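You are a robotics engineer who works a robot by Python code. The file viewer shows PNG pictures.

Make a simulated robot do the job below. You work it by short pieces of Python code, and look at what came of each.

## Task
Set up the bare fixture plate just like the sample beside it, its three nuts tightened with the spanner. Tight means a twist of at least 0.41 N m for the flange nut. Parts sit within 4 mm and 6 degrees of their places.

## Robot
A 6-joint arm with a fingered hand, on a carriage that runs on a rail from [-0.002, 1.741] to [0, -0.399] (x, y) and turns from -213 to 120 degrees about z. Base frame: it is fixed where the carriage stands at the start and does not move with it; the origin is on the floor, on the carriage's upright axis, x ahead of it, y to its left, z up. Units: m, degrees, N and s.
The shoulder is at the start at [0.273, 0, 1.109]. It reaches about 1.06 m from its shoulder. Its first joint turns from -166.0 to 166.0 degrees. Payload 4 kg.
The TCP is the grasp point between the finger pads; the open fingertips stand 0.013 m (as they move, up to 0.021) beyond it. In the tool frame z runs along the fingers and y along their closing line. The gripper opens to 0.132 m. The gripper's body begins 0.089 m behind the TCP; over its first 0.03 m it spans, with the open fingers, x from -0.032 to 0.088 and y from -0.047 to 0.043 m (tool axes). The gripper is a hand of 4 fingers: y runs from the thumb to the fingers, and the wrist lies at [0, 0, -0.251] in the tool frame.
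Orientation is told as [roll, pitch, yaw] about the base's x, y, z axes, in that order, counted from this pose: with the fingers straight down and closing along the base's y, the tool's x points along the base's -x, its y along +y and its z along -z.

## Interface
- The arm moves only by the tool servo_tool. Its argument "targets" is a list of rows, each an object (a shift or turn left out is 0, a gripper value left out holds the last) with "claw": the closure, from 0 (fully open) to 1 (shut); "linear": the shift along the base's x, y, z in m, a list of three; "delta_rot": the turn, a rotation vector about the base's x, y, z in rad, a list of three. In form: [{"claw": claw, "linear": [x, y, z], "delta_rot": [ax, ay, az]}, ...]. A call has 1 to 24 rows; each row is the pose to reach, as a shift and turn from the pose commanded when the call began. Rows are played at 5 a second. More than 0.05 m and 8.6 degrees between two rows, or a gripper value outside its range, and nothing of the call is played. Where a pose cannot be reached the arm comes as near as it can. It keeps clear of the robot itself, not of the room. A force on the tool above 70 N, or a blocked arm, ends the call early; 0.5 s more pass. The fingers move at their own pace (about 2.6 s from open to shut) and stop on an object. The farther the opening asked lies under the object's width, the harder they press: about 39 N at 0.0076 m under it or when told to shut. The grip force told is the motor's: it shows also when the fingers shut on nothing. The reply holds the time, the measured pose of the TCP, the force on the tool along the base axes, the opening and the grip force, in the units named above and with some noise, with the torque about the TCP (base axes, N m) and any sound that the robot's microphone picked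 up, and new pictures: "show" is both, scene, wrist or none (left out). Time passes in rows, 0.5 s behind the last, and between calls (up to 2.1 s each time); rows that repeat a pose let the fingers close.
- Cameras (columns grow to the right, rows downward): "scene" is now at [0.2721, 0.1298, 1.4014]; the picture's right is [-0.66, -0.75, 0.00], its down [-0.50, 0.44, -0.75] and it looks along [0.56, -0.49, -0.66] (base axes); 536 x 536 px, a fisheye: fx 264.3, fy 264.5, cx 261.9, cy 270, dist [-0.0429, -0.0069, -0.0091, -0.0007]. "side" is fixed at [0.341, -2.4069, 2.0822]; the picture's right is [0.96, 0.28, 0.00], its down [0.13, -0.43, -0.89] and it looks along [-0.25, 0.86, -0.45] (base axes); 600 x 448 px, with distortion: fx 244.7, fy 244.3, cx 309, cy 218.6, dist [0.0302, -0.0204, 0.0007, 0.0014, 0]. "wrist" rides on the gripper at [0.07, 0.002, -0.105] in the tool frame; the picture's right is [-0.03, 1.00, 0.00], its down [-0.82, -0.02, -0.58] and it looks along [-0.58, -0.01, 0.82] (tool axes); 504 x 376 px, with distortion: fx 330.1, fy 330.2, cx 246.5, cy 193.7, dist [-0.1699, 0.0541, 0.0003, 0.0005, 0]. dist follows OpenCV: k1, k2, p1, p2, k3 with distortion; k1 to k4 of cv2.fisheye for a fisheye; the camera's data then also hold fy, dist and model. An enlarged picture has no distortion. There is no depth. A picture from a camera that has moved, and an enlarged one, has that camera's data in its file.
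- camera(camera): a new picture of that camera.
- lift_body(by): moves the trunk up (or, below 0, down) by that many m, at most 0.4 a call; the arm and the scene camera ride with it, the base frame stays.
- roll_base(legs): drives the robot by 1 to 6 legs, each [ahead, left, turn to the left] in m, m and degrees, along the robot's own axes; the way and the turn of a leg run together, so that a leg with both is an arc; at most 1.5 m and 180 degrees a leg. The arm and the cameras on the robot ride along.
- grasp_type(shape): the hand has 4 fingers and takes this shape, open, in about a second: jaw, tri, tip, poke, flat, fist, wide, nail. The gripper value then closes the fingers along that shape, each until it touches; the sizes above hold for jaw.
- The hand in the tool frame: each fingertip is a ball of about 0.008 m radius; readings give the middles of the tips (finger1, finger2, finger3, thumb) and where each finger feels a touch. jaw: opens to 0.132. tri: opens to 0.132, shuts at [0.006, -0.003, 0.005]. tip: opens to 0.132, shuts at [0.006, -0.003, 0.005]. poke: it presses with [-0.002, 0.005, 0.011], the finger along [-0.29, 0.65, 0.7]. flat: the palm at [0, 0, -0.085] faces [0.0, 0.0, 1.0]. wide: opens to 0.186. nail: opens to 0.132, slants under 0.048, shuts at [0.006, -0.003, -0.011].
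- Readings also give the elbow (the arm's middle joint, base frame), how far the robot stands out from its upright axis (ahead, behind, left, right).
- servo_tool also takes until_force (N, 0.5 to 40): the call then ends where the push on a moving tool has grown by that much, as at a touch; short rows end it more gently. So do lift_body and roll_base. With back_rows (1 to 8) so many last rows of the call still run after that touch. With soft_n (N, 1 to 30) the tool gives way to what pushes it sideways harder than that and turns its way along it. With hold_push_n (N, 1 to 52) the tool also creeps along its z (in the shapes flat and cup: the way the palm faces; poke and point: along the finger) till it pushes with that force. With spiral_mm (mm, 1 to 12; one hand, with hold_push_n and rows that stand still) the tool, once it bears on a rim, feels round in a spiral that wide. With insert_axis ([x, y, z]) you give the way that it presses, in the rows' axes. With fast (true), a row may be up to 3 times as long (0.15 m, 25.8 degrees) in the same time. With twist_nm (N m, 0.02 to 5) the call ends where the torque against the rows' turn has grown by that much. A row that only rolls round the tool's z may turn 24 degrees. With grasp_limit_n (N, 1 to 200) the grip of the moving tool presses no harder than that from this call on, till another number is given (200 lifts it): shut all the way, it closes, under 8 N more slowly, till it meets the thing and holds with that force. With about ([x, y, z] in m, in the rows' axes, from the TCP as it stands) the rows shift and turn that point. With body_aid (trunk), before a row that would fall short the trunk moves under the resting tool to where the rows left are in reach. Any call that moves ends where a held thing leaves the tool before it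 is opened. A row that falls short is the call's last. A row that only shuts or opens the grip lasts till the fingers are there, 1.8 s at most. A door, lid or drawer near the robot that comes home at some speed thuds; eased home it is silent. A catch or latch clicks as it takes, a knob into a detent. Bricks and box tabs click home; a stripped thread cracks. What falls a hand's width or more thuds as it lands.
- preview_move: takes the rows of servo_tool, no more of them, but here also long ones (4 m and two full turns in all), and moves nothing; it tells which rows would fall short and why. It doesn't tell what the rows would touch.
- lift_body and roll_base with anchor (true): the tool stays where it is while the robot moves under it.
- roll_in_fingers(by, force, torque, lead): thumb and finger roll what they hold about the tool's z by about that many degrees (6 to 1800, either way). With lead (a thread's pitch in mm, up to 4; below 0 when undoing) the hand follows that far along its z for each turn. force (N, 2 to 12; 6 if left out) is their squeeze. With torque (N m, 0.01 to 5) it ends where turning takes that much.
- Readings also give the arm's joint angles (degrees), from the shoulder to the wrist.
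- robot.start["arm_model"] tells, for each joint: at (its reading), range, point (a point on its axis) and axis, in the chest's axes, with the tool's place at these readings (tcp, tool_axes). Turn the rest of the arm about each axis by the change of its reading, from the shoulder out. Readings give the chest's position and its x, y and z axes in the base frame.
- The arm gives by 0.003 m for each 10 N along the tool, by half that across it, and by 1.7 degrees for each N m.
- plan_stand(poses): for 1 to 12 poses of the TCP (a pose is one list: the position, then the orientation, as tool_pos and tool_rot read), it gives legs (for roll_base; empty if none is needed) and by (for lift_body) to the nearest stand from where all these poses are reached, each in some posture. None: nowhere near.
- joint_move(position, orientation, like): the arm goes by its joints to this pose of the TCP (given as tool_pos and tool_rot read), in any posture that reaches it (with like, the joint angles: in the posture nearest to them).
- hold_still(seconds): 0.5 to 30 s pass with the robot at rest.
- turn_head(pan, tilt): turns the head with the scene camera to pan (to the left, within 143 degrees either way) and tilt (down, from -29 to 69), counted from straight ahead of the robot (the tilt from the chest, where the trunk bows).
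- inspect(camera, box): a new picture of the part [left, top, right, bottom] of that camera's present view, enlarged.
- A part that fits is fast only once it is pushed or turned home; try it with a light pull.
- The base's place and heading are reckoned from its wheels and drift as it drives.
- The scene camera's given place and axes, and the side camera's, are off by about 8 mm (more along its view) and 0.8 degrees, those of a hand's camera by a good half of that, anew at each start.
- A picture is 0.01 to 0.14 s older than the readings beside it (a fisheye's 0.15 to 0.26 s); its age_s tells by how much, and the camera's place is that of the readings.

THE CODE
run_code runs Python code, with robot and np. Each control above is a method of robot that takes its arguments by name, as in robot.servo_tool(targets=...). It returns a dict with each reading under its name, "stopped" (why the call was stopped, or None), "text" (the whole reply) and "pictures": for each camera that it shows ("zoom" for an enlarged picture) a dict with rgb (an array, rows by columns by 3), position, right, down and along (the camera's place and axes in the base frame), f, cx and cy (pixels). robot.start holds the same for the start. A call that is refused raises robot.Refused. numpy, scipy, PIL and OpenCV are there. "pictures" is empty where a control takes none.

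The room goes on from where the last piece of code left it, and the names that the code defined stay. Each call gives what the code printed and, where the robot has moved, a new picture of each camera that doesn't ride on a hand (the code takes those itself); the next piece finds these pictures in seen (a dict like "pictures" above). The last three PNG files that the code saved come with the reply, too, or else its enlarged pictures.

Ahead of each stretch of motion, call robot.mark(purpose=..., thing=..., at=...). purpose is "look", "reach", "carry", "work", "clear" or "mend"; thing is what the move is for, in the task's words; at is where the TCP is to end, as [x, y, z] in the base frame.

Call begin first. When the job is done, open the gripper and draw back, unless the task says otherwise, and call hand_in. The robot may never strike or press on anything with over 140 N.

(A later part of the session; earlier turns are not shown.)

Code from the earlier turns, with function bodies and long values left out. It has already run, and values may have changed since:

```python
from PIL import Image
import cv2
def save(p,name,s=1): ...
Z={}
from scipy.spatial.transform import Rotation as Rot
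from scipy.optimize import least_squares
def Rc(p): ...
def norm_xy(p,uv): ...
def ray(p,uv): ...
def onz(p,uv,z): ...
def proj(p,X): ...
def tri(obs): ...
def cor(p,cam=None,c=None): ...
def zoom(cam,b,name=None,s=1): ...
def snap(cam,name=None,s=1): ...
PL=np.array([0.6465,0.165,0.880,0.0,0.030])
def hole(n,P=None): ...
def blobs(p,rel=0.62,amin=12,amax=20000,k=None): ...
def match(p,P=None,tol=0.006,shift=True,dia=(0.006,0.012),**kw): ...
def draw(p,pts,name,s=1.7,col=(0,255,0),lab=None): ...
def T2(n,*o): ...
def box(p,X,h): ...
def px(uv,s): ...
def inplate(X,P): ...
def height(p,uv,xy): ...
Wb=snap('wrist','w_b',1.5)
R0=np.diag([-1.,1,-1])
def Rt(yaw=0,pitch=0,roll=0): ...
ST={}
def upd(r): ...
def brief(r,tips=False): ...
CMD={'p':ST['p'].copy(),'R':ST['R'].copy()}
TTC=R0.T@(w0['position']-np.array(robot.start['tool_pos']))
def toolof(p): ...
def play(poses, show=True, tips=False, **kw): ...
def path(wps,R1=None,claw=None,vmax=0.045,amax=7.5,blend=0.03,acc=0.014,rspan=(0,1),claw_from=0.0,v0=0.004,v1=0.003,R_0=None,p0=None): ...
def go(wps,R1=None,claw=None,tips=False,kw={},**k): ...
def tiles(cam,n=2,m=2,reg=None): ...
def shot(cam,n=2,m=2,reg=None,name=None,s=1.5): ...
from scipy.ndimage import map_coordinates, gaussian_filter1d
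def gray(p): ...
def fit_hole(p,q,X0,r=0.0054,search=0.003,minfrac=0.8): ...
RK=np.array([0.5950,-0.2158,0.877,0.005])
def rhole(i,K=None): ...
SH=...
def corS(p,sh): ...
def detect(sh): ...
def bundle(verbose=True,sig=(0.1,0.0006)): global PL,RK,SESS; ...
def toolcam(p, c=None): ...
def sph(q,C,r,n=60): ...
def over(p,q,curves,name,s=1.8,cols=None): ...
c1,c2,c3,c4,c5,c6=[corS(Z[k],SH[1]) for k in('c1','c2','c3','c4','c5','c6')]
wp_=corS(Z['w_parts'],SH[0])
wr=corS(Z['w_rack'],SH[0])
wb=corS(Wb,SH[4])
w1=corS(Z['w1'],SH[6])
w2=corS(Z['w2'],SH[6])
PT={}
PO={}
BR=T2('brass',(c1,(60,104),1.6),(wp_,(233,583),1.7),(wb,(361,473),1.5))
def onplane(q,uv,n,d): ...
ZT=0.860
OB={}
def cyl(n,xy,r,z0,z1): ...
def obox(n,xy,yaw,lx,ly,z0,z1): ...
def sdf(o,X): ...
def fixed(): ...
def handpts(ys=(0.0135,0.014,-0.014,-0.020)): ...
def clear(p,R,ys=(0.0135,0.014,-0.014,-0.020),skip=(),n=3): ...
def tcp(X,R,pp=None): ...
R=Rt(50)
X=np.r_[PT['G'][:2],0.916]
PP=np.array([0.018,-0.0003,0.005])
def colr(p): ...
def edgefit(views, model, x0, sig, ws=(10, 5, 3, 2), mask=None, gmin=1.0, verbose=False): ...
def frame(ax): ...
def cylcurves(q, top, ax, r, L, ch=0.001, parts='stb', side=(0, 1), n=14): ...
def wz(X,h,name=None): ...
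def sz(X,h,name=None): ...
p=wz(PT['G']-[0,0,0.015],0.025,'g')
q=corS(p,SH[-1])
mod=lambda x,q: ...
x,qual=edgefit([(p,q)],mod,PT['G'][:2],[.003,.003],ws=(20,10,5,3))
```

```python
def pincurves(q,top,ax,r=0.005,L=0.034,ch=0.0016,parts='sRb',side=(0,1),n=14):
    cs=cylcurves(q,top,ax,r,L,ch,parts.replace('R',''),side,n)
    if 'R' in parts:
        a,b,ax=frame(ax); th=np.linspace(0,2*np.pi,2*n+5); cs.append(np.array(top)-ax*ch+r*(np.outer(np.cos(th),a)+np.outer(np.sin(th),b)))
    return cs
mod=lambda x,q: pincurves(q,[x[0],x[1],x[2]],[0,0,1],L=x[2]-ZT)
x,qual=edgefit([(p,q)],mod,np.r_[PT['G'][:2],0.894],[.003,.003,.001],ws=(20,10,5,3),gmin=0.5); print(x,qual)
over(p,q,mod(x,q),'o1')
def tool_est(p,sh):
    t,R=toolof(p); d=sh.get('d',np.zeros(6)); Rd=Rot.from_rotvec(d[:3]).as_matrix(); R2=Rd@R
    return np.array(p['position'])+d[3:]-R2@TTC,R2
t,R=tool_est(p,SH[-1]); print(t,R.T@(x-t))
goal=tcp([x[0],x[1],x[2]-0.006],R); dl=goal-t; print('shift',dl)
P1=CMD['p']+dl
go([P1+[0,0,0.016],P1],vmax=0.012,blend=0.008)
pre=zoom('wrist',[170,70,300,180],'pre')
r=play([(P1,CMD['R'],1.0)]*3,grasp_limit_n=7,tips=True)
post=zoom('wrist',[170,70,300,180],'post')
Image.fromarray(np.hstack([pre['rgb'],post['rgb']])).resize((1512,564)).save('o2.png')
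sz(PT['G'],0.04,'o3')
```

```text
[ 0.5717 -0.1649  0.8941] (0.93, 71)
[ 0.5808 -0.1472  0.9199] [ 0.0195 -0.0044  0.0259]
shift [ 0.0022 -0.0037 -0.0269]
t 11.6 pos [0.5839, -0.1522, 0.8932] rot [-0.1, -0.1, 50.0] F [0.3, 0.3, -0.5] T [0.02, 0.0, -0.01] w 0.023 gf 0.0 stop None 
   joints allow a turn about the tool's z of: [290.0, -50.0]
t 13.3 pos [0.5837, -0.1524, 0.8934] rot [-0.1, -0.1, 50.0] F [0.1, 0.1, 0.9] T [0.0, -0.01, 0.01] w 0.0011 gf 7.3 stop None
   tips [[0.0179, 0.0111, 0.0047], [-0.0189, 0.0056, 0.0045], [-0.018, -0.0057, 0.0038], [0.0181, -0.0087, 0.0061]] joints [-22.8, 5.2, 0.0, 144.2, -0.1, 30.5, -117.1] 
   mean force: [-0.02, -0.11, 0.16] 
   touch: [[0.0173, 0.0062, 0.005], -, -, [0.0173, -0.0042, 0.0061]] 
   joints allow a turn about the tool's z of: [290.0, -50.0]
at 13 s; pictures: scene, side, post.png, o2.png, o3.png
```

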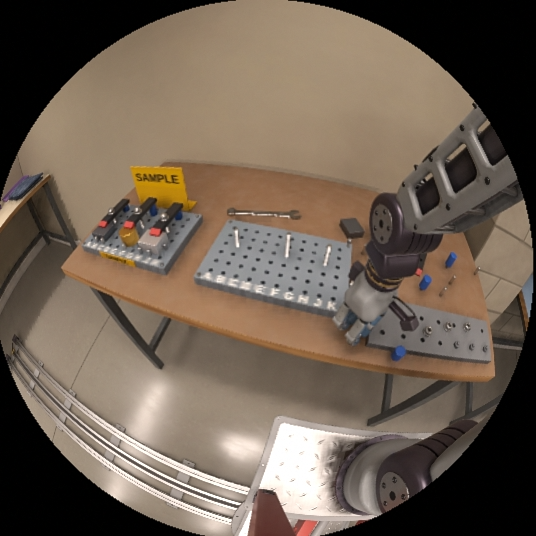

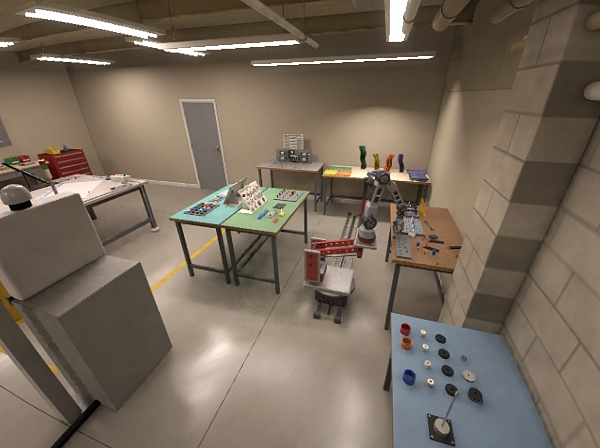

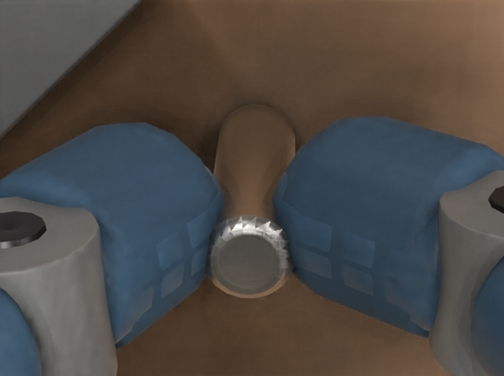

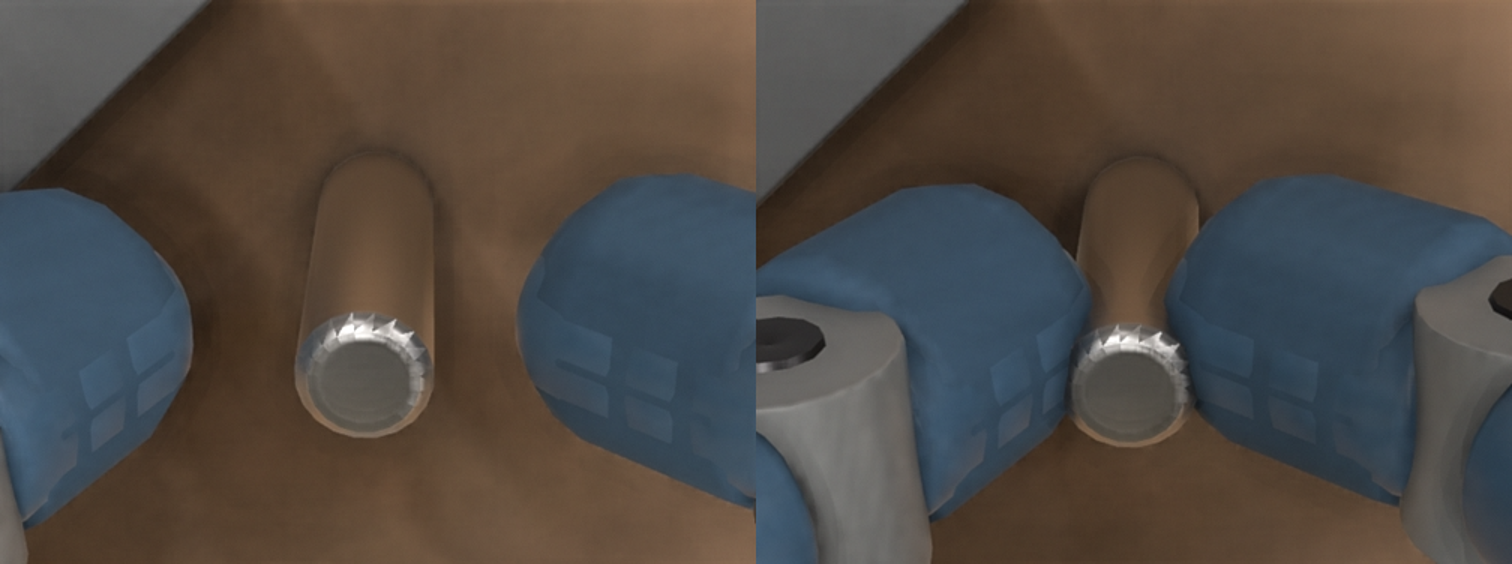

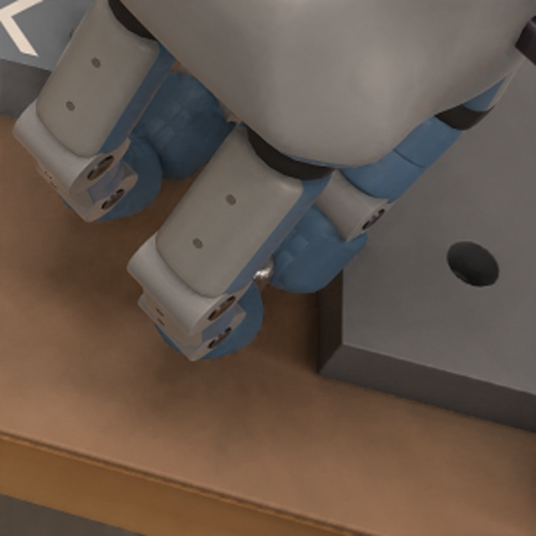

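```python
def notblue(p,q,P,u):
    if '_nb' not in p:
        I=colr(p); m=((I[...,2]>I[...,0]*1.38+3)).astype(np.uint8); m=cv2.morphologyEx(m,cv2.MORPH_OPEN,np.ones((5,5),np.uint8)); p['_nb']=cv2.dilate(m,np.ones((9,9),np.uint8))==0
    H,W=p['_nb'].shape; return p['_nb'][np.clip(u[:,1].round().astype(int),0,H-1),np.clip(u[:,0].round().astype(int),0,W-1)]
def pin_in_hand(x0,name='o1',sigz=0.0004):
    p=zoom('wrist',[170,70,300,180]); q=toolcam(p)
    mod=lambda x,q: pincurves(q,x[:3],[x[3],x[4],-1])
    x,qual=edgefit([(p,q)],mod,x0,[.002,.002,sigz,.05,.05],ws=(14,7,4,2),gmin=0.5,mask=notblue)
    ax=np.array([x[3],x[4],-1]); ax/=np.linalg.norm(ax); bot=x[:3]-ax*0.034
    print('pin top',x[:3]*1e3,'bottom',bot*1e3,'tilt',np.degrees(x[3:]),qual)
    return x,bot,ax,over(p,q,mod(x,q),name,1.5)
def fitshot(sh,sig=(0.1,0.0007)):
    o=sh['obs']; X=np.array([hole(i) if k=='p' else rhole(i) for k,i,_ in o]); N=np.array([x[2] for x in o]); p=sh['pics'][0]
    def res(d):
        sh['d']=d; q=corS(p,sh); cc=(X-q['position'])@Rc(q); e=((cc[:,:2]/cc[:,2:]-N)*cc[:,2:]).ravel()/0.00006
        return np.r_[e/np.sqrt(np.sqrt(1+e*e/4)),d[:3]/np.radians(sig[0]),d[3:]/sig[1]]
    so=least_squares(res,sh.get('d',np.zeros(6)),x_scale=1e-3); sh['d']=so.x; return so.fun[:-6].std()
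def locate(n=3,m=3,name=None,quiet=False):
    sh=shot('wrist',n,m,name=name); e=None
    for it in range(2):
        k=detect(sh)[0]
        if k>=1: e=fitshot(sh)
    t,R=tool_est(sh['full'],sh)
    if not quiet: print('holes',k,'res',e and round(e,2),'tool',t,'rot',Rot.from_matrix(R@R0.T).as_euler('xyz',degrees=True).round(2),'cmd-tool',((CMD['p']-t)*1e3).round(1))
    return sh,t,R
xh,bot,ax,_=pin_in_hand([0.018,0.0005,-0.001,0,0],'o1')
R=CMD['R']; X=hole('H1')+[0,0,0.006]; Ph=X-R@bot
robot.mark(purpose='carry',thing='locating pin',at=list(hole('H1')+[0,0,-0.016]-R@bot))
zc=Ph[2]+0.02
go([np.r_[CMD['p'][:2],zc],np.r_[Ph[:2],zc],Ph],blend=0.018,vmax=0.03,acc=0.008,tips=True)
sh,t,Rm=locate(name='w1')
xh,bot,ax,_=pin_in_hand(xh,'o2')
print('bottom - hole',(t+Rm@bot-hole('H1'))*1e3,'axis',Rm@ax)
```

```text
pin top [16.4864  0.6798 -1.2655] bottom [17.6894  0.9939 32.7118] tilt [-2.0286 -0.5296] (0.79, 39)
t 15.7 pos [0.6581, -0.0306, 0.9234] rot [-0.1, 0.0, 49.9] F [0.3, -0.1, -0.3] T [-0.01, 0.0, -0.04] w 0.0006 gf 6.7 stop None
   tips [[0.0187, 0.0117, 0.006], [-0.0189, 0.0056, 0.0045], [-0.018, -0.0057, 0.0038], [0.0181, -0.0087, 0.0061]] joints [-34.1, 15.0, 0.0, 123.3, -0.1, 41.7, -105.8] 
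   touch: [[0.0166, 0.006, 0.0061], -, -, [0.0172, -0.0039, 0.0064]] 
   joints allow a turn about the tool's z of: [270.0, -60.0]
holes 20 res 0.29 tool [ 0.6574 -0.0299  0.9233] rot [-0.   -0.1  49.97] cmd-tool [-0.4 -0.9  0.7]
pin top [16.8323 -0.0037 -0.8472] bottom [17.7204  0.6295 33.1353] tilt [-1.4975 -1.0676] (0.81, 37)
bottom - hole [0.7301 0.7367 4.8312] axis [0.0299 0.0068 0.9995]
at 16 s; pictures: scene, side, o1.png, w1.png, o2.png
```

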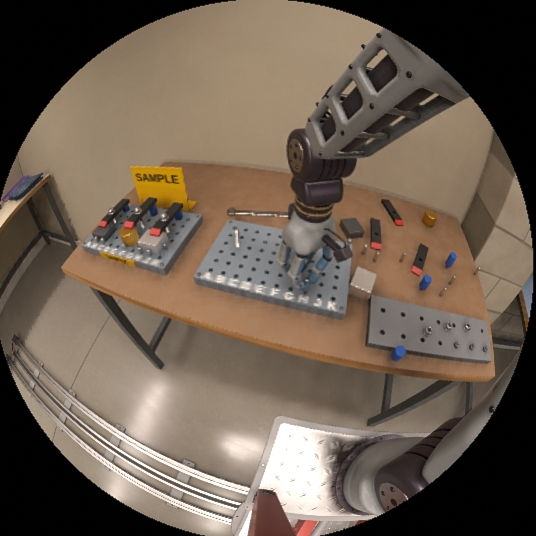

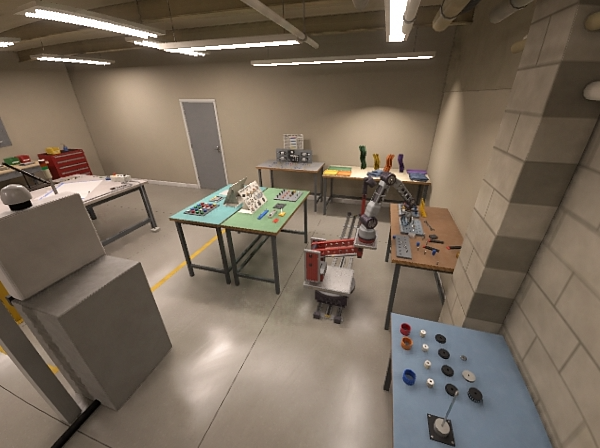

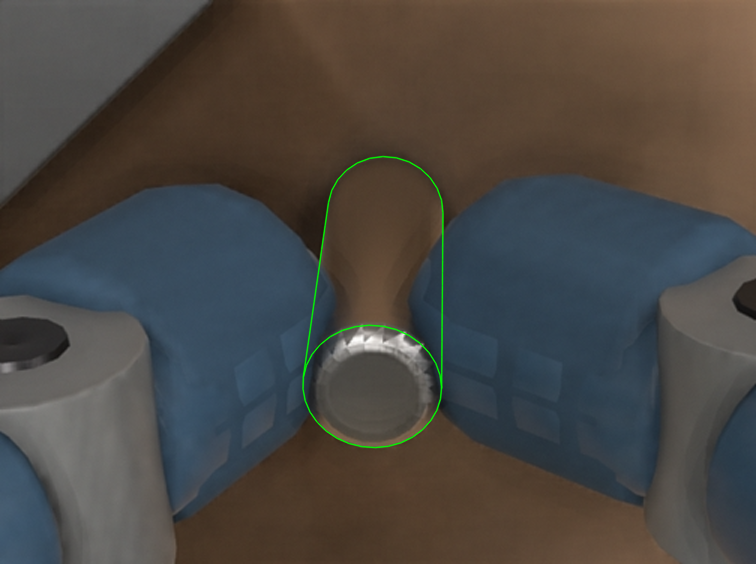

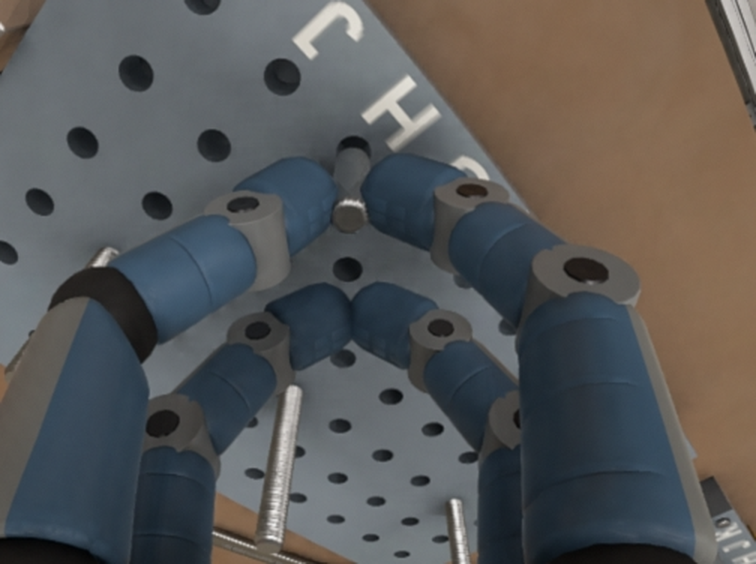

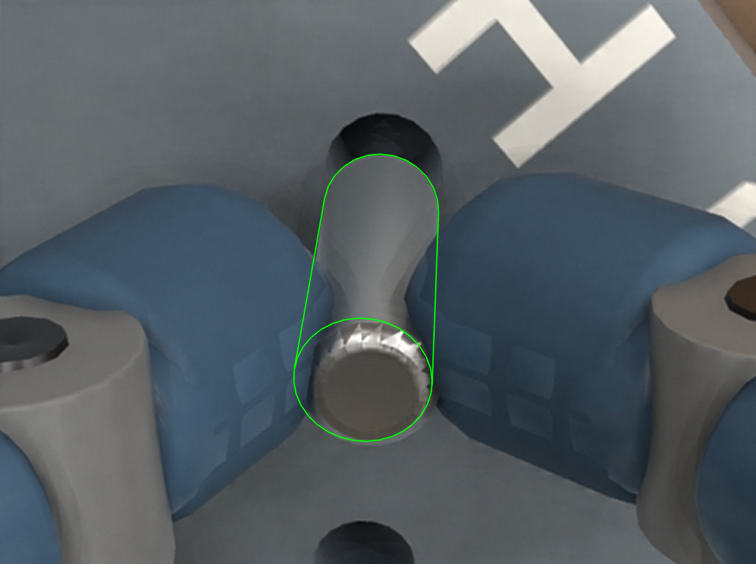

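```python
def pincurves(q,top,ax,r=0.005,L=0.034,ch=0.0016,parts='sRb',side=(0,1),n=14,inner=True):
    cs=cylcurves(q,top,ax,r,L,ch,parts.replace('R',''),side,n)
    if 'R' in parts:
        a,b,ax=frame(ax); th=np.linspace(0,2*np.pi,2*n+5); E=np.outer(np.cos(th),a)+np.outer(np.sin(th),b); cs.append(np.array(top)-ax*ch+r*E)
    return cs
def notblue(p,q,P,u):
    if '_nb' not in p:
        I=colr(p); m=((I[...,2]>I[...,0]*1.38+3)).astype(np.uint8); m=cv2.morphologyEx(m,cv2.MORPH_OPEN,np.ones((5,5),np.uint8)); p['_nb']=cv2.dilate(m,np.ones((15,15),np.uint8))==0
    H,W=p['_nb'].shape; return p['_nb'][np.clip(u[:,1].round().astype(int),0,H-1),np.clip(u[:,0].round().astype(int),0,W-1)]
def align(axw,frac=1.0):
    v=np.cross(axw,[0,0,1]); return Rot.from_rotvec(v*frac).as_matrix()
def insert_rows(t,Rm,bot,axw,target,depths,frac=0.7):
    # keeps the measured-to-commanded offset; returns commanded poses that put the foot at target+depth
    A=align(axw,frac); Rn=A@CMD['R']; off=CMD['p']-t
    return [(np.array(target)+[0,0,d]-(A@Rm)@bot+off,Rn,None) for d in depths]
xh[1]=0.0003; xh,bot,ax,_=pin_in_hand(xh,'o2')
rows=insert_rows(t,Rm,bot,Rm@ax,hole('H1'),[0.003,0.0015,0,-0.0015,-0.003,-0.006,-0.009,-0.012,-0.014,-0.0155])
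r=play(rows,until_force=5,tips=True)
zoom('wrist',[170,70,300,180],'o1',1.5)
```

```text
pin top [16.7096  0.0372 -0.5925] bottom [17.6368  0.6107 33.39  ] tilt [-1.5633 -0.9669] (0.84, 31)
t 18.0 pos [0.656, -0.031, 0.9056] rot [-0.7, -0.8, 50.0] F [-1.3, -0.2, -0.2] T [0.0, -0.01, 0.0] w 0.0006 gf 7.0 stop None
   tips [[0.0187, 0.0117, 0.006], [-0.0189, 0.0056, 0.0045], [-0.018, -0.0057, 0.0038], [0.0181, -0.0087, 0.0061]] joints [-34.2, 16.2, 0.0, 125.3, -0.5, 37.4, -105.3] 
   touch: [[0.0173, 0.0061, 0.0056], -, -, [0.0178, -0.0034, 0.0051]] 
   joints allow a turn about the tool's z of: [270.0, -60.0]
at 18 s; pictures: scene, side, o2.png, o1.png
```

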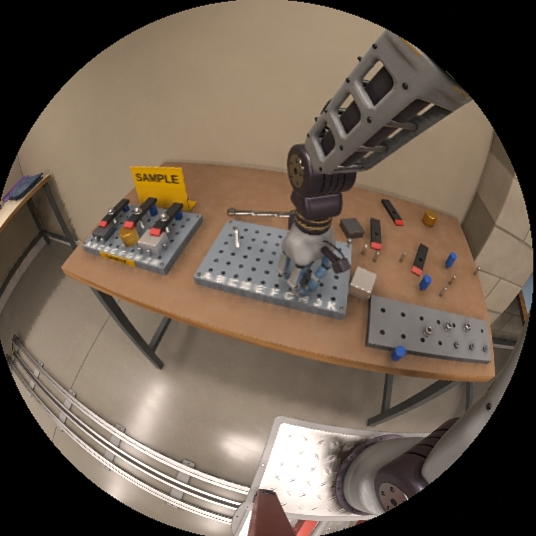

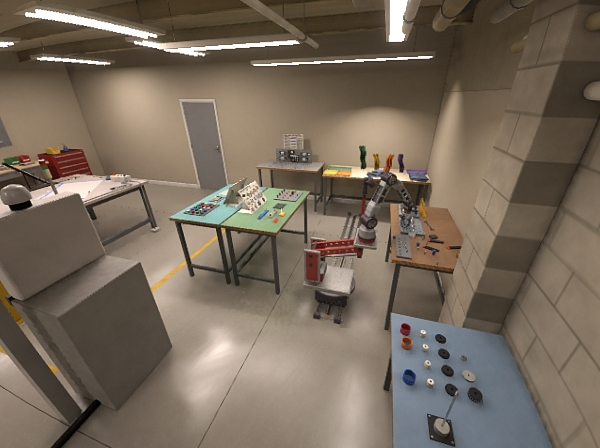

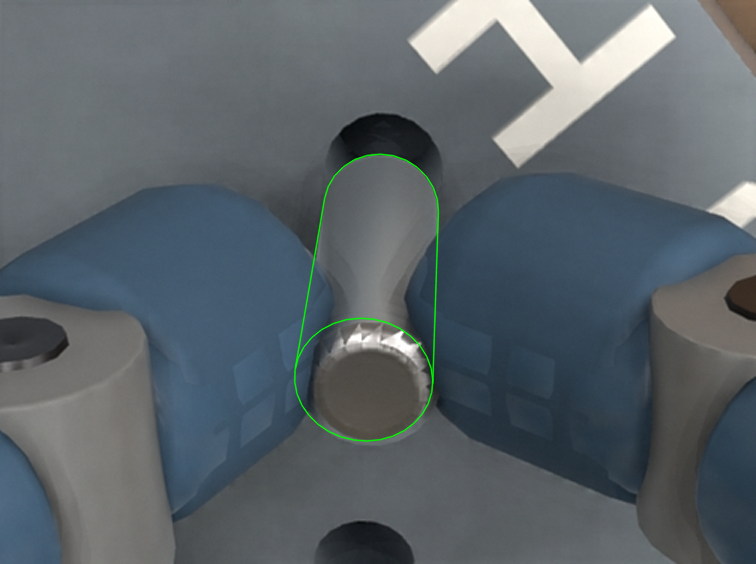

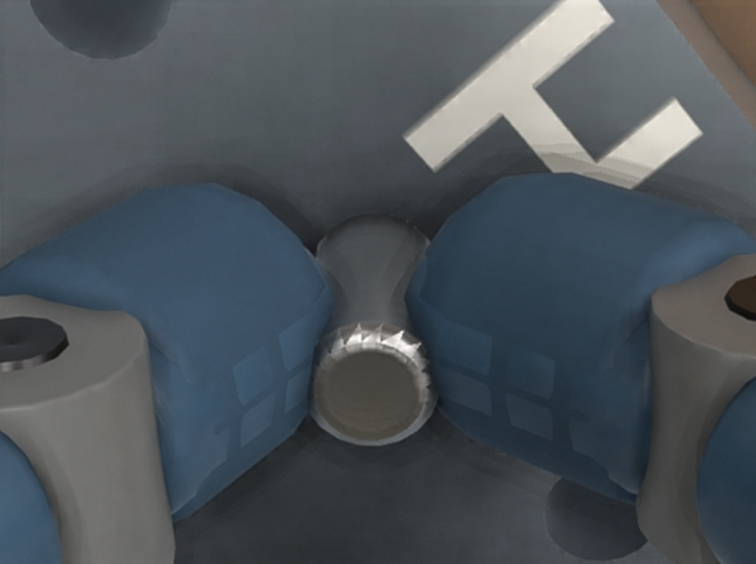

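```python
sh,t,Rm=locate()
print(CMD['p'], 'top above plate',(t+Rm@xh[:3])[2]-PL[2])
bundle(2)
```

```text
holes 13 res 0.22 tool [ 0.6559 -0.031   0.9042] rot [-0.55 -0.98 49.98] cmd-tool [-0.4 -0.8  0. ]
[ 0.6555 -0.0318  0.9042] top above plate 0.01925291963632436
wrist [-0.6893  0.4036 -0.2244] [ 4.2384 -3.0946  0.2559] sd [0.04 0.11 0.15] [1.07 2.02 2.72] 
scene [-0.7638  0.9948  0.9165] [-3.8707 -4.7963 -2.6847] 
PL [0.6444 0.1664 0.8841 0.0004 0.03  ] [1.29 1.42 3.26 3.1 ] RK [ 0.5946 -0.2185  0.8767  0.0005] SESS [-0.0004  0.0002 -0.0002  0.0005]
wrist 55 [ 0.04 -0.18 -0.04] [ 0.25  0.23 -0.48] 0.9
scene 44 [ 0.02 -0.05 -0.02] [-0.25 -0.23 -0.25] 1.18
wrist 12 [-0.01 -0.02  0.  ] [ 0.22 -0.19  0.44] 0.9
wrist 13 [ 0.02  0.   -0.01] [0.24 0.18 0.27] 0.59
scene 59 [-0.06  0.03 -0.01] [-0.04  0.36  0.27] 0.83
wrist 19 [-0.04  0.02 -0.09] [-0.93  0.11 -0.03] 0.57
wrist 22 [-0.02  0.03  0.06] [-0.17 -0.74  0.33] 0.2
wrist 20 [-0.12 -0.    0.06] [-0.08 -0.26  0.1 ] 0.29
wrist 13 [0.02 0.04 0.02] [ 0.77  0.57 -0.65] 0.22
at 18 s; pictures: 137_zoom.png, 138_zoom.png, 139_zoom.png
```

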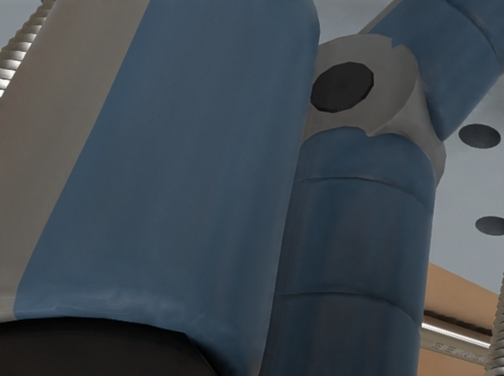

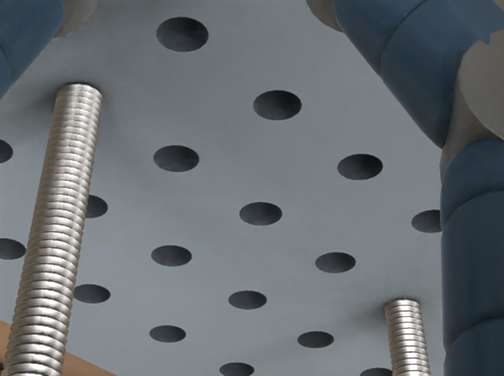

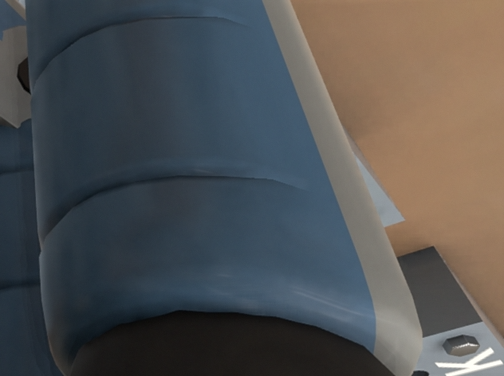

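```python
ZT=PL[2]-0.025
for k in list(OB):
    o=OB[k]; OB[k]=(o[0],o[1],o[2],o[3]-0.001,o[4]-0.001)
fixed(); cyl('pinG',hole('H1'),0.005,PL[2],PL[2]+0.0175)
def ysof(claw): a=0.066*(1-claw)+0.008; return (a,a,-a,-a)
def pathclear(rows,claw,held=None,skip=(),p0=None,R_0=None):
    Hp=handpts(ysof(claw))
    if held is not None: Hp=np.vstack([Hp,held])
    best=(1e9,None,None); prev=(CMD['p'] if p0 is None else p0,CMD['R'] if R_0 is None else R_0)
    for i,(p,R,_) in enumerate(rows):
        for f in(0.33,0.66,1):
            pp=prev[0]*(1-f)+p*f; RR=Rot.from_rotvec(Rot.from_matrix(R@prev[1].T).as_rotvec()*f).as_matrix()@prev[1]; X=pp+Hp[:,:3]@RR.T
            for k,o in OB.items():
                if k in skip: continue
                d=(sdf(o,X)-Hp[:,3]).min()*1000
                if d<best[0]: best=(round(float(d),1),k,i)
        prev=(p,R)
    return best
def transfer(goal,R1,claw,held=None,skip=(),hmin=0.012,need=9,setclaw=None,claw_from=0.0,dry=False,tips=False,**kw):
    # up, across and down on one rounded path, as low as is safely clear
    p0=CMD['p']; kw={**dict(vmax=0.042,acc=0.011,amax=8.0),**kw}
    end=pathclear([(goal,R1,None)],claw,held,skip,p0=goal,R_0=R1)[0]
    for h in np.arange(hmin,0.2,0.008):
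        z=max(p0[2],goal[2])+h; a=np.r_[p0[:2],z]; b=np.r_[goal[:2],z]; La,Lb,Lm=z-p0[2],z-goal[2],np.linalg.norm(b-a); L=La+Lb+Lm
        bl=[max(0.006,min(La-0.012,0.06)),max(0.006,min(Lb-0.006,0.06))]
        rows=path([a,b,goal],R1,setclaw,blend=bl,rspan=(min(0.02,La)/L,1-min(0.008,Lb)/L),claw_from=claw_from,**kw)
        mid=[i for i,r_ in enumerate(rows) if np.linalg.norm((r_[0]-p0)[:2])>0.003 and np.linalg.norm((r_[0]-goal)[:2])>0.003]
        if not mid: c=(99,None,None); break
        i0=mid[0]; c=pathclear(rows[i0:mid[-1]+1],claw,held,skip,p0=rows[i0-1][0] if i0 else None,R_0=rows[i0-1][1] if i0 else None)
        if c[0]>=min(need,end-0.5): break
    else: raise RuntimeError(('no path',c))
    print('transfer h',round(h,3),'rows',len(rows),'clear',c,'end',end)
    if dry: return rows
    return play(rows,tips=tips)
OPEN=0.84
def release(claw=OPEN,up=0.0):
    return play([(CMD['p'],CMD['R'],claw)],show=False)
def hover_pin(k,yaw,pitch=0,prev=()):
    R=Rt(yaw)@Rot.from_rotvec([0,np.radians(pitch),0]).as_matrix()
    g=np.r_[PT[k][:2],ZT+0.028]; print('grasp clearance',clear(tcp(g,R),R,ysof(OPEN),skip=('pin'+k,)))
    robot.mark(purpose='reach',thing='locating pin',at=list(tcp(g,R)))
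    transfer(tcp(g+[0,0,0.026],R),R,OPEN,skip=prev,tips=True)
def see_pin(k,name='o1'):
    p=wz(np.r_[PT[k][:2],ZT+0.02],0.025); sh={'cam':'wrist','sess':1}; q=corS(p,sh)
    mod=lambda x,q: pincurves(q,[x[0],x[1],x[2]],[0,0,1],L=0.034)
    best=None
    for dx in(-0.002,0,0.002):
        for dy in(-0.002,0,0.002):
            x,qual=edgefit([(p,q)],mod,np.r_[PT[k][:2]+[dx,dy],ZT+0.034],[.003,.003,.0007],ws=(16,8,4,2),gmin=0.5,mask=notblue)
            if best is None or qual[0]*qual[1]>best[1][0]*best[1][1]: best=(x,qual)
    x,qual=best; t,R=toolof(p); print('pin',k,x,qual,'vs map',((x[:2]-PT[k][:2])*1e3).round(1),'cmd-pic',((CMD['p']-t)*1e3).round(1),'cmd-read',((CMD['p']-ST['p'])*1e3).round(1))
    over(p,q,mod(x,q),name,1.3)
    return x,t,R,qual
robot.mark(purpose='clear',thing='locating pin',at=list(CMD['p']+[0,0,0.03]))
brief(release(),True)
hover_pin('A',10,prev=('pinG',))
xA=see_pin('A')
Sb=snap('scene'); zoom('scene',box(Sb,hole('H1'),0.04),'o2')
```

```text
t 19.5 pos [0.656, -0.031, 0.9058] rot [-0.7, -0.8, 50.0] F [-0.5, -0.3, 0.7] T [0.0, -0.04, 0.0] w 0.0197 gf 0.1 stop None
   tips [[0.0183, 0.0191, 0.0063], [-0.0179, 0.0178, 0.005], [-0.0182, -0.0181, 0.0052], [0.0177, -0.0196, 0.0054]] joints [-34.2, 16.2, 0.0, 125.3, -0.5, 37.4, -105.3] 
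   mean force: [0.0, -0.04, -0.38] 
   joints allow a turn about the tool's z of: [270.0, -60.0]
grasp clearance [(19.9, 'strap1'), (20.0, 'table'), (21.5, 'strap2')]
transfer h 0.052 rows 13 clear (15.2, 'studJ4', 2) end 16.1
t 23.0 pos [0.8509, -0.2741, 0.9196] rot [0.1, 0.3, 10.1] F [0.8, -0.2, 0.0] T [-0.01, -0.03, -0.02] w 0.0198 gf 0.1 stop None
   tips [[0.0183, 0.0191, 0.0063], [-0.0179, 0.0178, 0.005], [-0.0182, -0.0181, 0.0052], [0.0177, -0.0196, 0.0054]] joints [0.5, 28.5, 0.0, 102.0, 0.1, 49.8, -100.7] 
   joints allow a turn about the tool's z of: [270.0, -70.0]
pin A [ 0.8343 -0.2801  0.8935] (0.9, 71) vs map [ 1.7 -1.5] cmd-pic [ 0.1 -0.6 -0.4] cmd-read [-0.6 -1.1 -1.5]
at 23 s; pictures: scene, side, o1.png, o2.png
```

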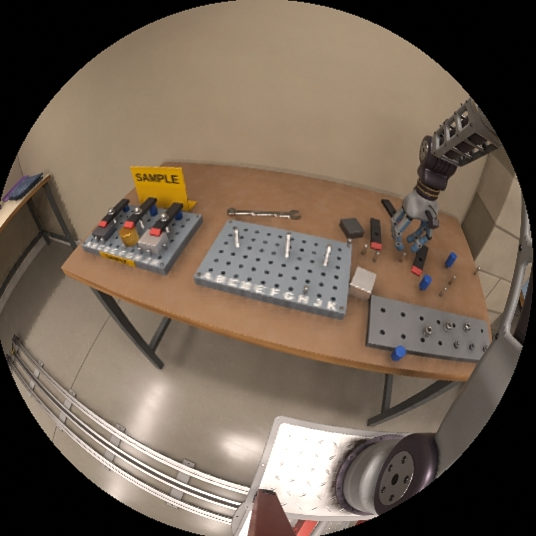

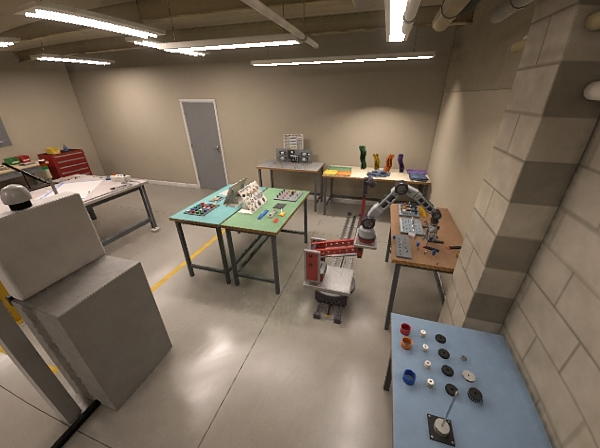

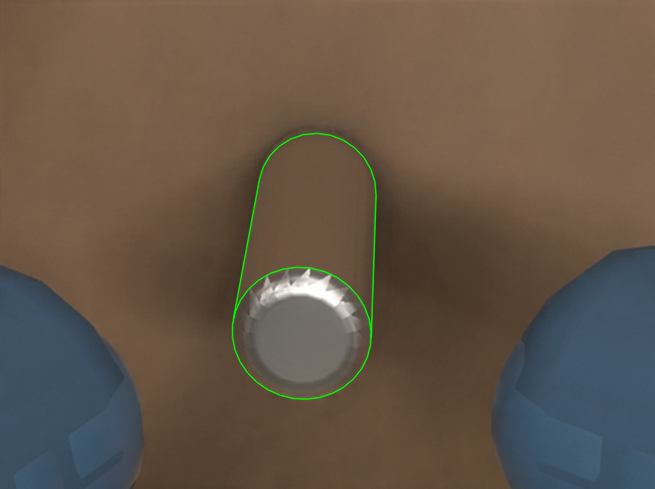

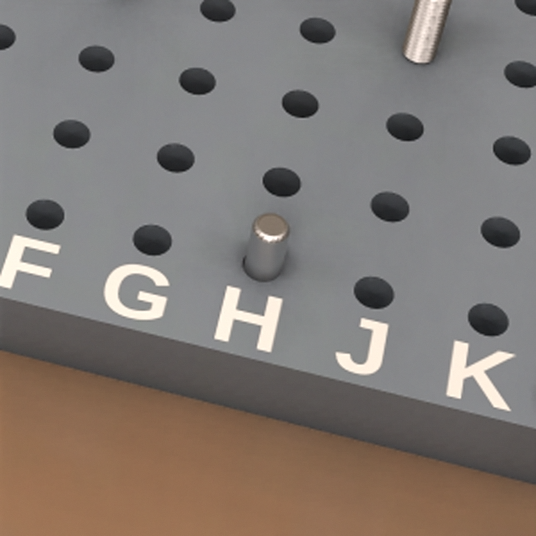

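```python
GZ=0.0065
def grasp_pin(k,seen_):
    x,t,R,qual=seen_; assert qual[0]>0.6 and np.linalg.norm(x[:2]-PT[k][:2])<0.006
    goal=tcp([x[0],x[1],x[2]-GZ],R); P1=CMD['p']+goal-t
    rows=path([P1+[0,0,0.018],P1],vmax=0.012,blend=0.006)
    r=play(rows+[(P1,CMD['R'],None),(P1,CMD['R'],1.0)],grasp_limit_n=7,tips=True)
    top=R.T@(x-goal); ax=R.T@[0,0,1.]; OB.pop('pin'+k)
    return np.r_[top,ax[0]/-ax[2],ax[1]/-ax[2]]
def pin_in_hand(x0,name='o1',sigz=0.0003):
    p=zoom('wrist',[170,60,300,180]); q=toolcam(p)
    mod=lambda x,q: pincurves(q,x[:3],[x[3],x[4],-1])
    x,qual=edgefit([(p,q)],mod,x0,[.002,.001,sigz,.05,.02],ws=(14,7,4,2),gmin=0.5,mask=notblue)
    ax=np.array([x[3],x[4],-1]); ax/=np.linalg.norm(ax); bot=x[:3]-ax*0.034
    print('pin top',(x[:3]*1e3).round(1),'bottom',(bot*1e3).round(1),'tilt',np.degrees(np.arctan(x[3:])).round(1),qual)
    over(p,q,mod(x,q),name,1.3)
    return x,bot,ax,qual
def carry_pin(h,yaw,xh,pitch=0):
    R=Rt(yaw)@Rot.from_rotvec([0,np.radians(pitch),0]).as_matrix()
    ax=np.array([xh[3],xh[4],-1]); ax/=np.linalg.norm(ax); bot=xh[:3]-ax*0.034
    fin=hole(h)+[0,0,-0.0155]-R@bot; print('place clearance',clear(fin,R,ysof(OPEN),n=3))
    robot.mark(purpose='carry',thing='locating pin',at=list(fin))
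    held=np.array([np.r_[bot+ax*s,0.005] for s in(0.005,0.012,0.02)])
    transfer(hole(h)+[0,0,0.007]-R@bot,R,0.92,held=held,skip=('table',),need=12,tips=True)
    sh,t,Rm=locate()
    x,bot,ax,qual=pin_in_hand(xh,'o2')
    print('bottom - hole',((t+Rm@bot-hole(h))*1e3).round(1),'axis',Rm@ax)
    return t,Rm,bot,ax,qual,len(sh['obs'])
xh=grasp_pin('A',xA); print(xh)
xh2=pin_in_hand(xh,'o1')
assert 'touch' in ST['r']['text']
cp=carry_pin('B1',10,xh2[0])
```

```text
t 25.3 pos [0.8519, -0.2762, 0.8916] rot [0.1, 0.3, 10.1] F [-0.9, -0.2, -0.1] T [0.03, 0.02, 0.03] w 0.0028 gf 7.3 stop None
   tips [[0.0181, 0.0106, 0.0056], [-0.0179, 0.0052, 0.0046], [-0.0177, -0.0062, 0.0049], [0.0174, -0.0093, 0.0056]] joints [0.6, 30.7, 0.0, 102.8, 0.1, 46.8, -100.8] 
   mean force: [0.02, 0.09, 0.1] 
   touch: [[0.018, 0.0052, 0.0044], -, -, [0.018, -0.0039, 0.0049]] 
   joints allow a turn about the tool's z of: [270.0, -70.0]
[ 0.018  -0.0003 -0.0015  0.0036  0.0028]
pin top [18.3  0.3 -1.6] bottom [18.3  0.  32.4] tilt [-0.1  0.4] (0.79, 39)
place clearance [(3.9, 'plate'), (28.9, 'table'), (36.9, 'studB4')]
transfer h 0.06 rows 17 clear (7.5, 'studJ4', 6) end 7.0
t 29.1 pos [0.6617, 0.1408, 0.9243] rot [-0.1, 0.1, 10.1] F [-0.7, 0.2, -0.1] T [0.01, 0.0, -0.04] w 0.003 gf 7.4 stop None
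   tips [[0.0181, 0.0106, 0.0056], [-0.0176, 0.0058, 0.0036], [-0.0187, -0.0063, 0.0038], [0.0174, -0.0093, 0.0056]] joints [-48.7, 27.8, 0.0, 102.2, 0.1, 50.1, -51.5] 
   touch: [[0.0184, 0.0053, 0.0051], -, -, [0.0168, -0.005, 0.0057]] 
   joints allow a turn about the tool's z of: [220.0, -120.0]
holes 5 res 0.22 tool [0.6629 0.1407 0.9236] rot [ 0.04  0.02 10.08] cmd-tool [-0.4 -1.1 -0.1]
pin top [17.6  0.2 -1.4] bottom [18.3 -0.3 32.5] tilt [-1.1  0.9] (0.91, 34)
bottom - hole [0.5 0.8 7. ] axis [0.0174 0.018  0.9997]
at 29 s; pictures: scene, side, o1.png, o2.png
```

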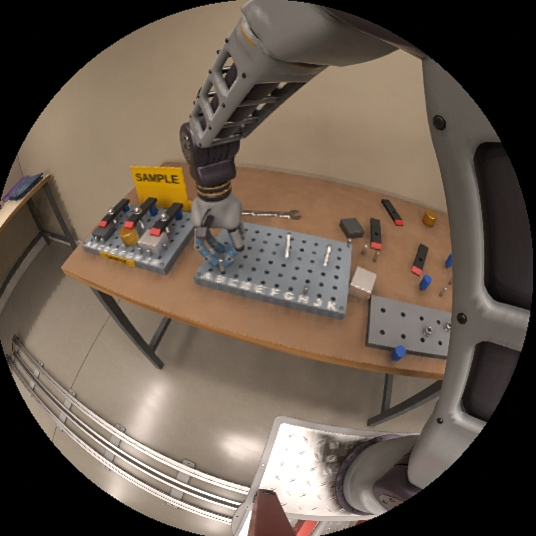

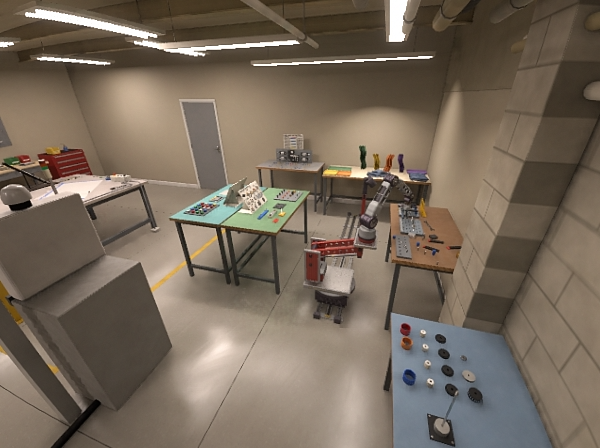

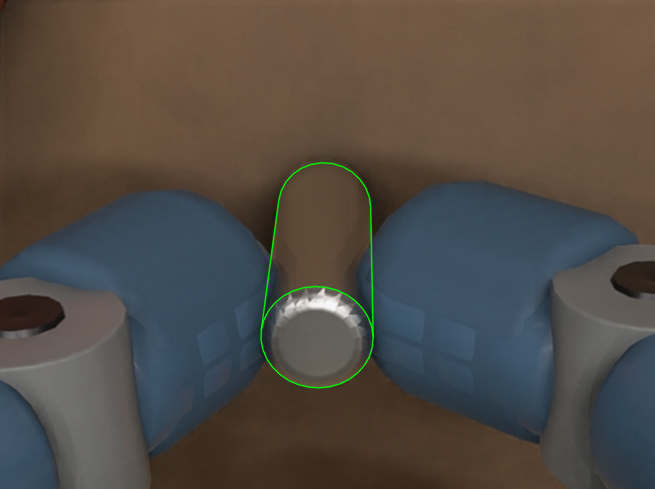

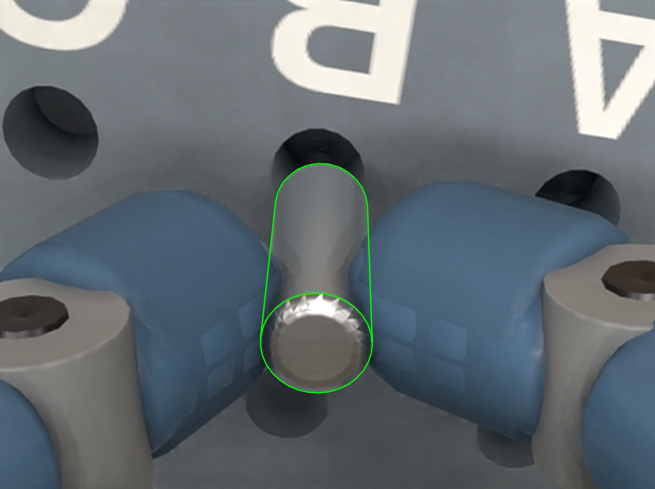

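```python
def insert_pin(h,cp,name):
    t,Rm,bot,ax,qual,n=cp; assert qual[0]>0.6 and n>=2 and np.linalg.norm((t+Rm@bot-hole(h))[:2])<0.004
    rows=insert_rows(t,Rm,bot,Rm@ax,hole(h),[0.004,0.002,0.0002,-0.0015,-0.004,-0.008,-0.012,-0.0145,-0.0158],frac=0.6)
    r=play(rows,until_force=5)
    if r['stopped']: 
        zoom('wrist',[170,60,300,180],'o1',1.3); raise RuntimeError('stopped')
    cyl(name,hole(h),0.005,PL[2],PL[2]+0.0175)
    robot.mark(purpose='clear',thing='locating pin',at=list(CMD['p']+[0,0,0.03]))
    release()
def pathclear(rows,claw,held=None,skip=(),p0=None,R_0=None,lim=None,each=False):
    Hp=handpts(ysof(claw))
    if held is not None: Hp=np.vstack([Hp,held])
    prev=(CMD['p'] if p0 is None else p0,CMD['R'] if R_0 is None else R_0); Xs=[]
    for i,(p,R,_) in enumerate(rows):
        for f in(0.25,0.5,0.75,1):
            pp=prev[0]*(1-f)+p*f; RR=Rot.from_rotvec(Rot.from_matrix(R@prev[1].T).as_rotvec()*f).as_matrix()@prev[1]; Xs.append(pp+Hp[:,:3]@RR.T)
        prev=(p,R)
    X=np.vstack(Xs); rr=np.tile(Hp[:,3],len(Xs))
    return {k:round(float((sdf(o,X)-rr).min()*1000),1) for k,o in OB.items() if k not in skip}
def transfer(goal,R1,claw,held=None,skip=(),hmin=0.012,need=12,setclaw=None,claw_from=0.0,dry=False,tips=False,up=0.012,down=0.006,**kw):
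    p0=CMD['p']; kw={**dict(vmax=0.042,acc=0.011,amax=8.0),**kw}
    end=pathclear([(goal,R1,None)],claw,held,skip,p0=goal,R_0=R1); st=pathclear([(p0,CMD['R'],None)],claw,held,skip)
    for h in np.arange(hmin,0.2,0.006):
        z=max(p0[2],goal[2])+h; a=np.r_[p0[:2],z]; b=np.r_[goal[:2],z]; La,Lb,Lm=z-p0[2],z-goal[2],np.linalg.norm(b-a); L=La+Lb+Lm
        bl=[max(0.006,min(La-up,0.06)),max(0.006,min(Lb-down,0.06))]
        rows=path([a,b,goal],R1,setclaw,blend=bl,rspan=(min(up+0.01,La)/L,1-min(down+0.002,Lb)/L),claw_from=claw_from,**kw)
        c=pathclear(rows,claw,held,skip); bad={k:v for k,v in c.items() if v<min(need,end[k]-0.5,st[k]-0.5)}
        if not bad: break
    else: raise RuntimeError(('no path',bad))
    print('transfer h',round(h,3),'rows',len(rows),'clear',sorted((v,k) for k,v in c.items())[:3])
    if dry: return rows
    return play(rows,tips=tips)
insert_pin('B1',cp,'pinA')
wb=corS(Wb,SH[4]); c1=corS(Z['c1'],SH[1])
def vline(obs):
    A=[];b=[]
    for q,uv in obs:
        d=ray(q,uv)[0]; n=np.array([-d[1],d[0]]); n/=np.linalg.norm(n); A.append(n); b.append(n@q['position'][:2])
    return np.linalg.lstsq(np.array(A),np.array(b),rcond=None)[0]
print('pillar corner',vline([(c1,px((603,80),1.6)),(wb,px((185,385),1.5))]), 'table corner',onz(wb,px((241,492),1.5),ZT))
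print(onz(wb,px((192,360),1.5),ZT))
save(Wb,'o3.png',1.8)
```

```text
t 31.2 pos [0.6625, 0.1401, 0.9014] rot [0.4, -0.7, 10.0] F [-0.6, -0.1, -0.3] T [-0.04, 0.01, 0.0] w 0.003 gf 6.8 stop None 
   touch: [[0.0176, 0.0051, 0.0041], -, -, [0.0174, -0.0053, 0.0049]] 
   joints allow a turn about the tool's z of: [220.0, -120.0]
pillar corner [ 0.9949 -0.642 ] table corner [ 1.1727 -0.5934  0.8591]
[ 0.9078 -0.5982  0.8591]
at 33 s; pictures: scene, side, o3.png
```

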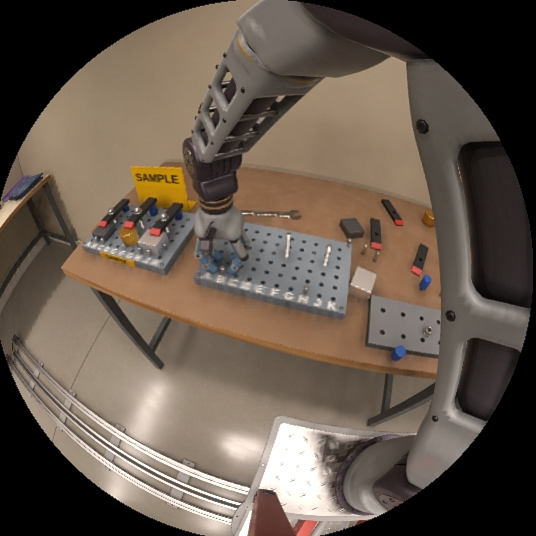

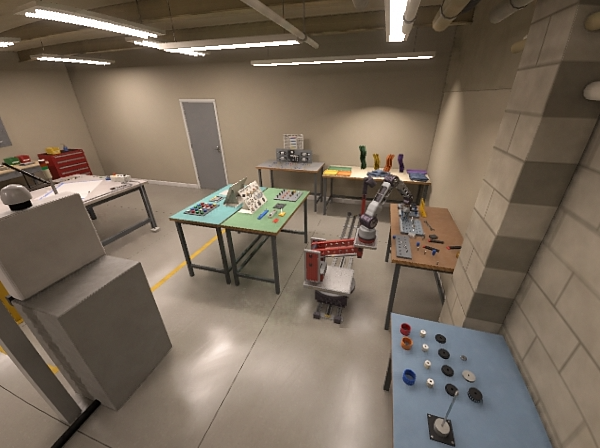

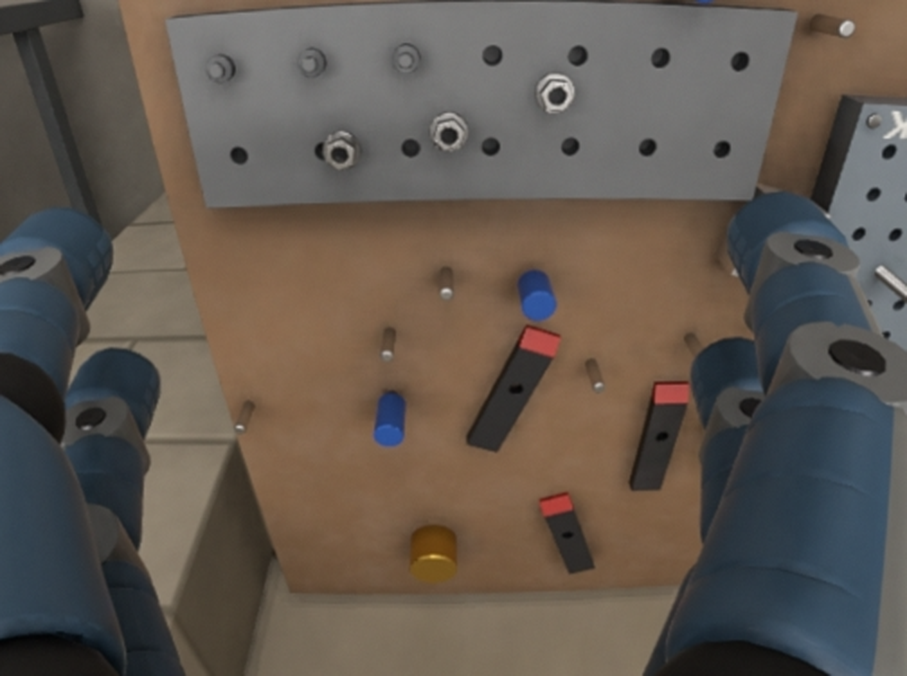

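```python
obox('pillar',(0.995+0.15,-0.642-0.2),0,0.3,0.4,0,2.5)
def fetch(k,yaw,h,yaw2,prev,pitch=0):
    global cp,xh,seen_
    hover_pin(k,yaw,pitch,prev=(prev,))
    seen_=see_pin(k,'o1')
    xh=grasp_pin(k,seen_)
    xh2=pin_in_hand(xh,'o3')
    assert 'touch' in ST['r']['text'] and xh2[3][0]>0.55 and np.linalg.norm(xh2[0][:2]-xh[:2])<0.003
    cp=carry_pin(h,yaw2,xh2[0],pitch)
fetch('H',0,'F1',0,'pinA')
```

```text
grasp clearance [(20.0, 'table'), (62.5, 'posttall'), (75.2, 'pillar')]
transfer h 0.06 rows 24 clear [(5.7, 'plate'), (13.6, 'studF4'), (16.1, 'pinH')]
t 37.8 pos [0.8936, -0.5689, 0.9182] rot [0.1, 0.0, 0.0] F [1.0, 0.6, 0.4] T [0.0, 0.0, -0.02] w 0.0209 gf 0.1 stop None
   tips [[0.0181, 0.018, 0.0051], [-0.0182, 0.0181, 0.0051], [-0.0178, -0.0178, 0.0045], [0.018, -0.0185, 0.0037]] joints [26.9, 42.2, 0.0, 76.7, 0.1, 61.0, -117.0] 
   joints allow a turn about the tool's z of: [290.0, -50.0]
pin H [ 0.8731 -0.5719  0.8935] (0.89, 71) vs map [-1.2 -0.4] cmd-pic [-0.2 -1.1  0.1] cmd-read [-1.3 -2.3 -0.1]
t 39.9 pos [0.8914, -0.5711, 0.8922] rot [0.0, -0.1, 0.0] F [0.6, 0.1, -0.1] T [0.01, -0.03, 0.01] w 0.003 gf 5.3 stop None
   tips [[0.0176, 0.0118, 0.0056], [-0.0181, 0.0066, 0.0054], [-0.0182, -0.0072, 0.0064], [0.0173, -0.0125, 0.0064]] joints [27.1, 43.6, 0.0, 78.4, 0.1, 57.9, -117.1] 
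   mean force: [-0.07, 0.0, 0.36] 
   touch: [[0.0169, 0.0046, 0.006], -, -, [0.0169, -0.0047, 0.0054]] 
   joints allow a turn about the tool's z of: [290.0, -50.0]
pin top [16.3  0.2 -1.3] bottom [18.3 -0.9 32.6] tilt [-3.2  1.8] (0.73, 45)
place clearance [(4.1, 'plate'), (14.6, 'pinG'), (29.1, 'table')]
transfer h 0.048 rows 21 clear [(7.0, 'plate'), (15.3, 'studJ4'), (31.7, 'studF4')]
t 44.5 pos [0.6638, 0.0197, 0.9251] rot [0.0, -0.1, 0.0] F [0.1, 0.0, -0.5] T [0.0, 0.03, 0.02] w 0.0033 gf 2.8 stop None
   tips [[0.0179, 0.0111, 0.0059], [-0.0184, 0.006, 0.0046], [-0.0177, -0.0065, 0.0042], [0.0175, -0.0104, 0.0045]] joints [-38.7, 18.6, 0.0, 117.6, 0.0, 43.8, -51.3] 
   touch: [[0.0165, 0.0055, 0.0066], -, -, [0.0164, -0.0043, 0.0051]] 
   joints allow a turn about the tool's z of: [220.0, -120.0]
holes 15 res 0.28 tool [0.6634 0.0191 0.9238] rot [ 0.07 -0.13 -0.  ] cmd-tool [-0.7 -1.8 -0.1]
pin top [14.9  0.2 -1.2] bottom [16.6 -1.  32.7] tilt [-2.8  2. ] (0.86, 35)
bottom - hole [2.5 1.8 6.9] axis [0.0468 0.0331 0.9984]
at 45 s; pictures: scene, side, o1.png, o3.png, o2.png
```

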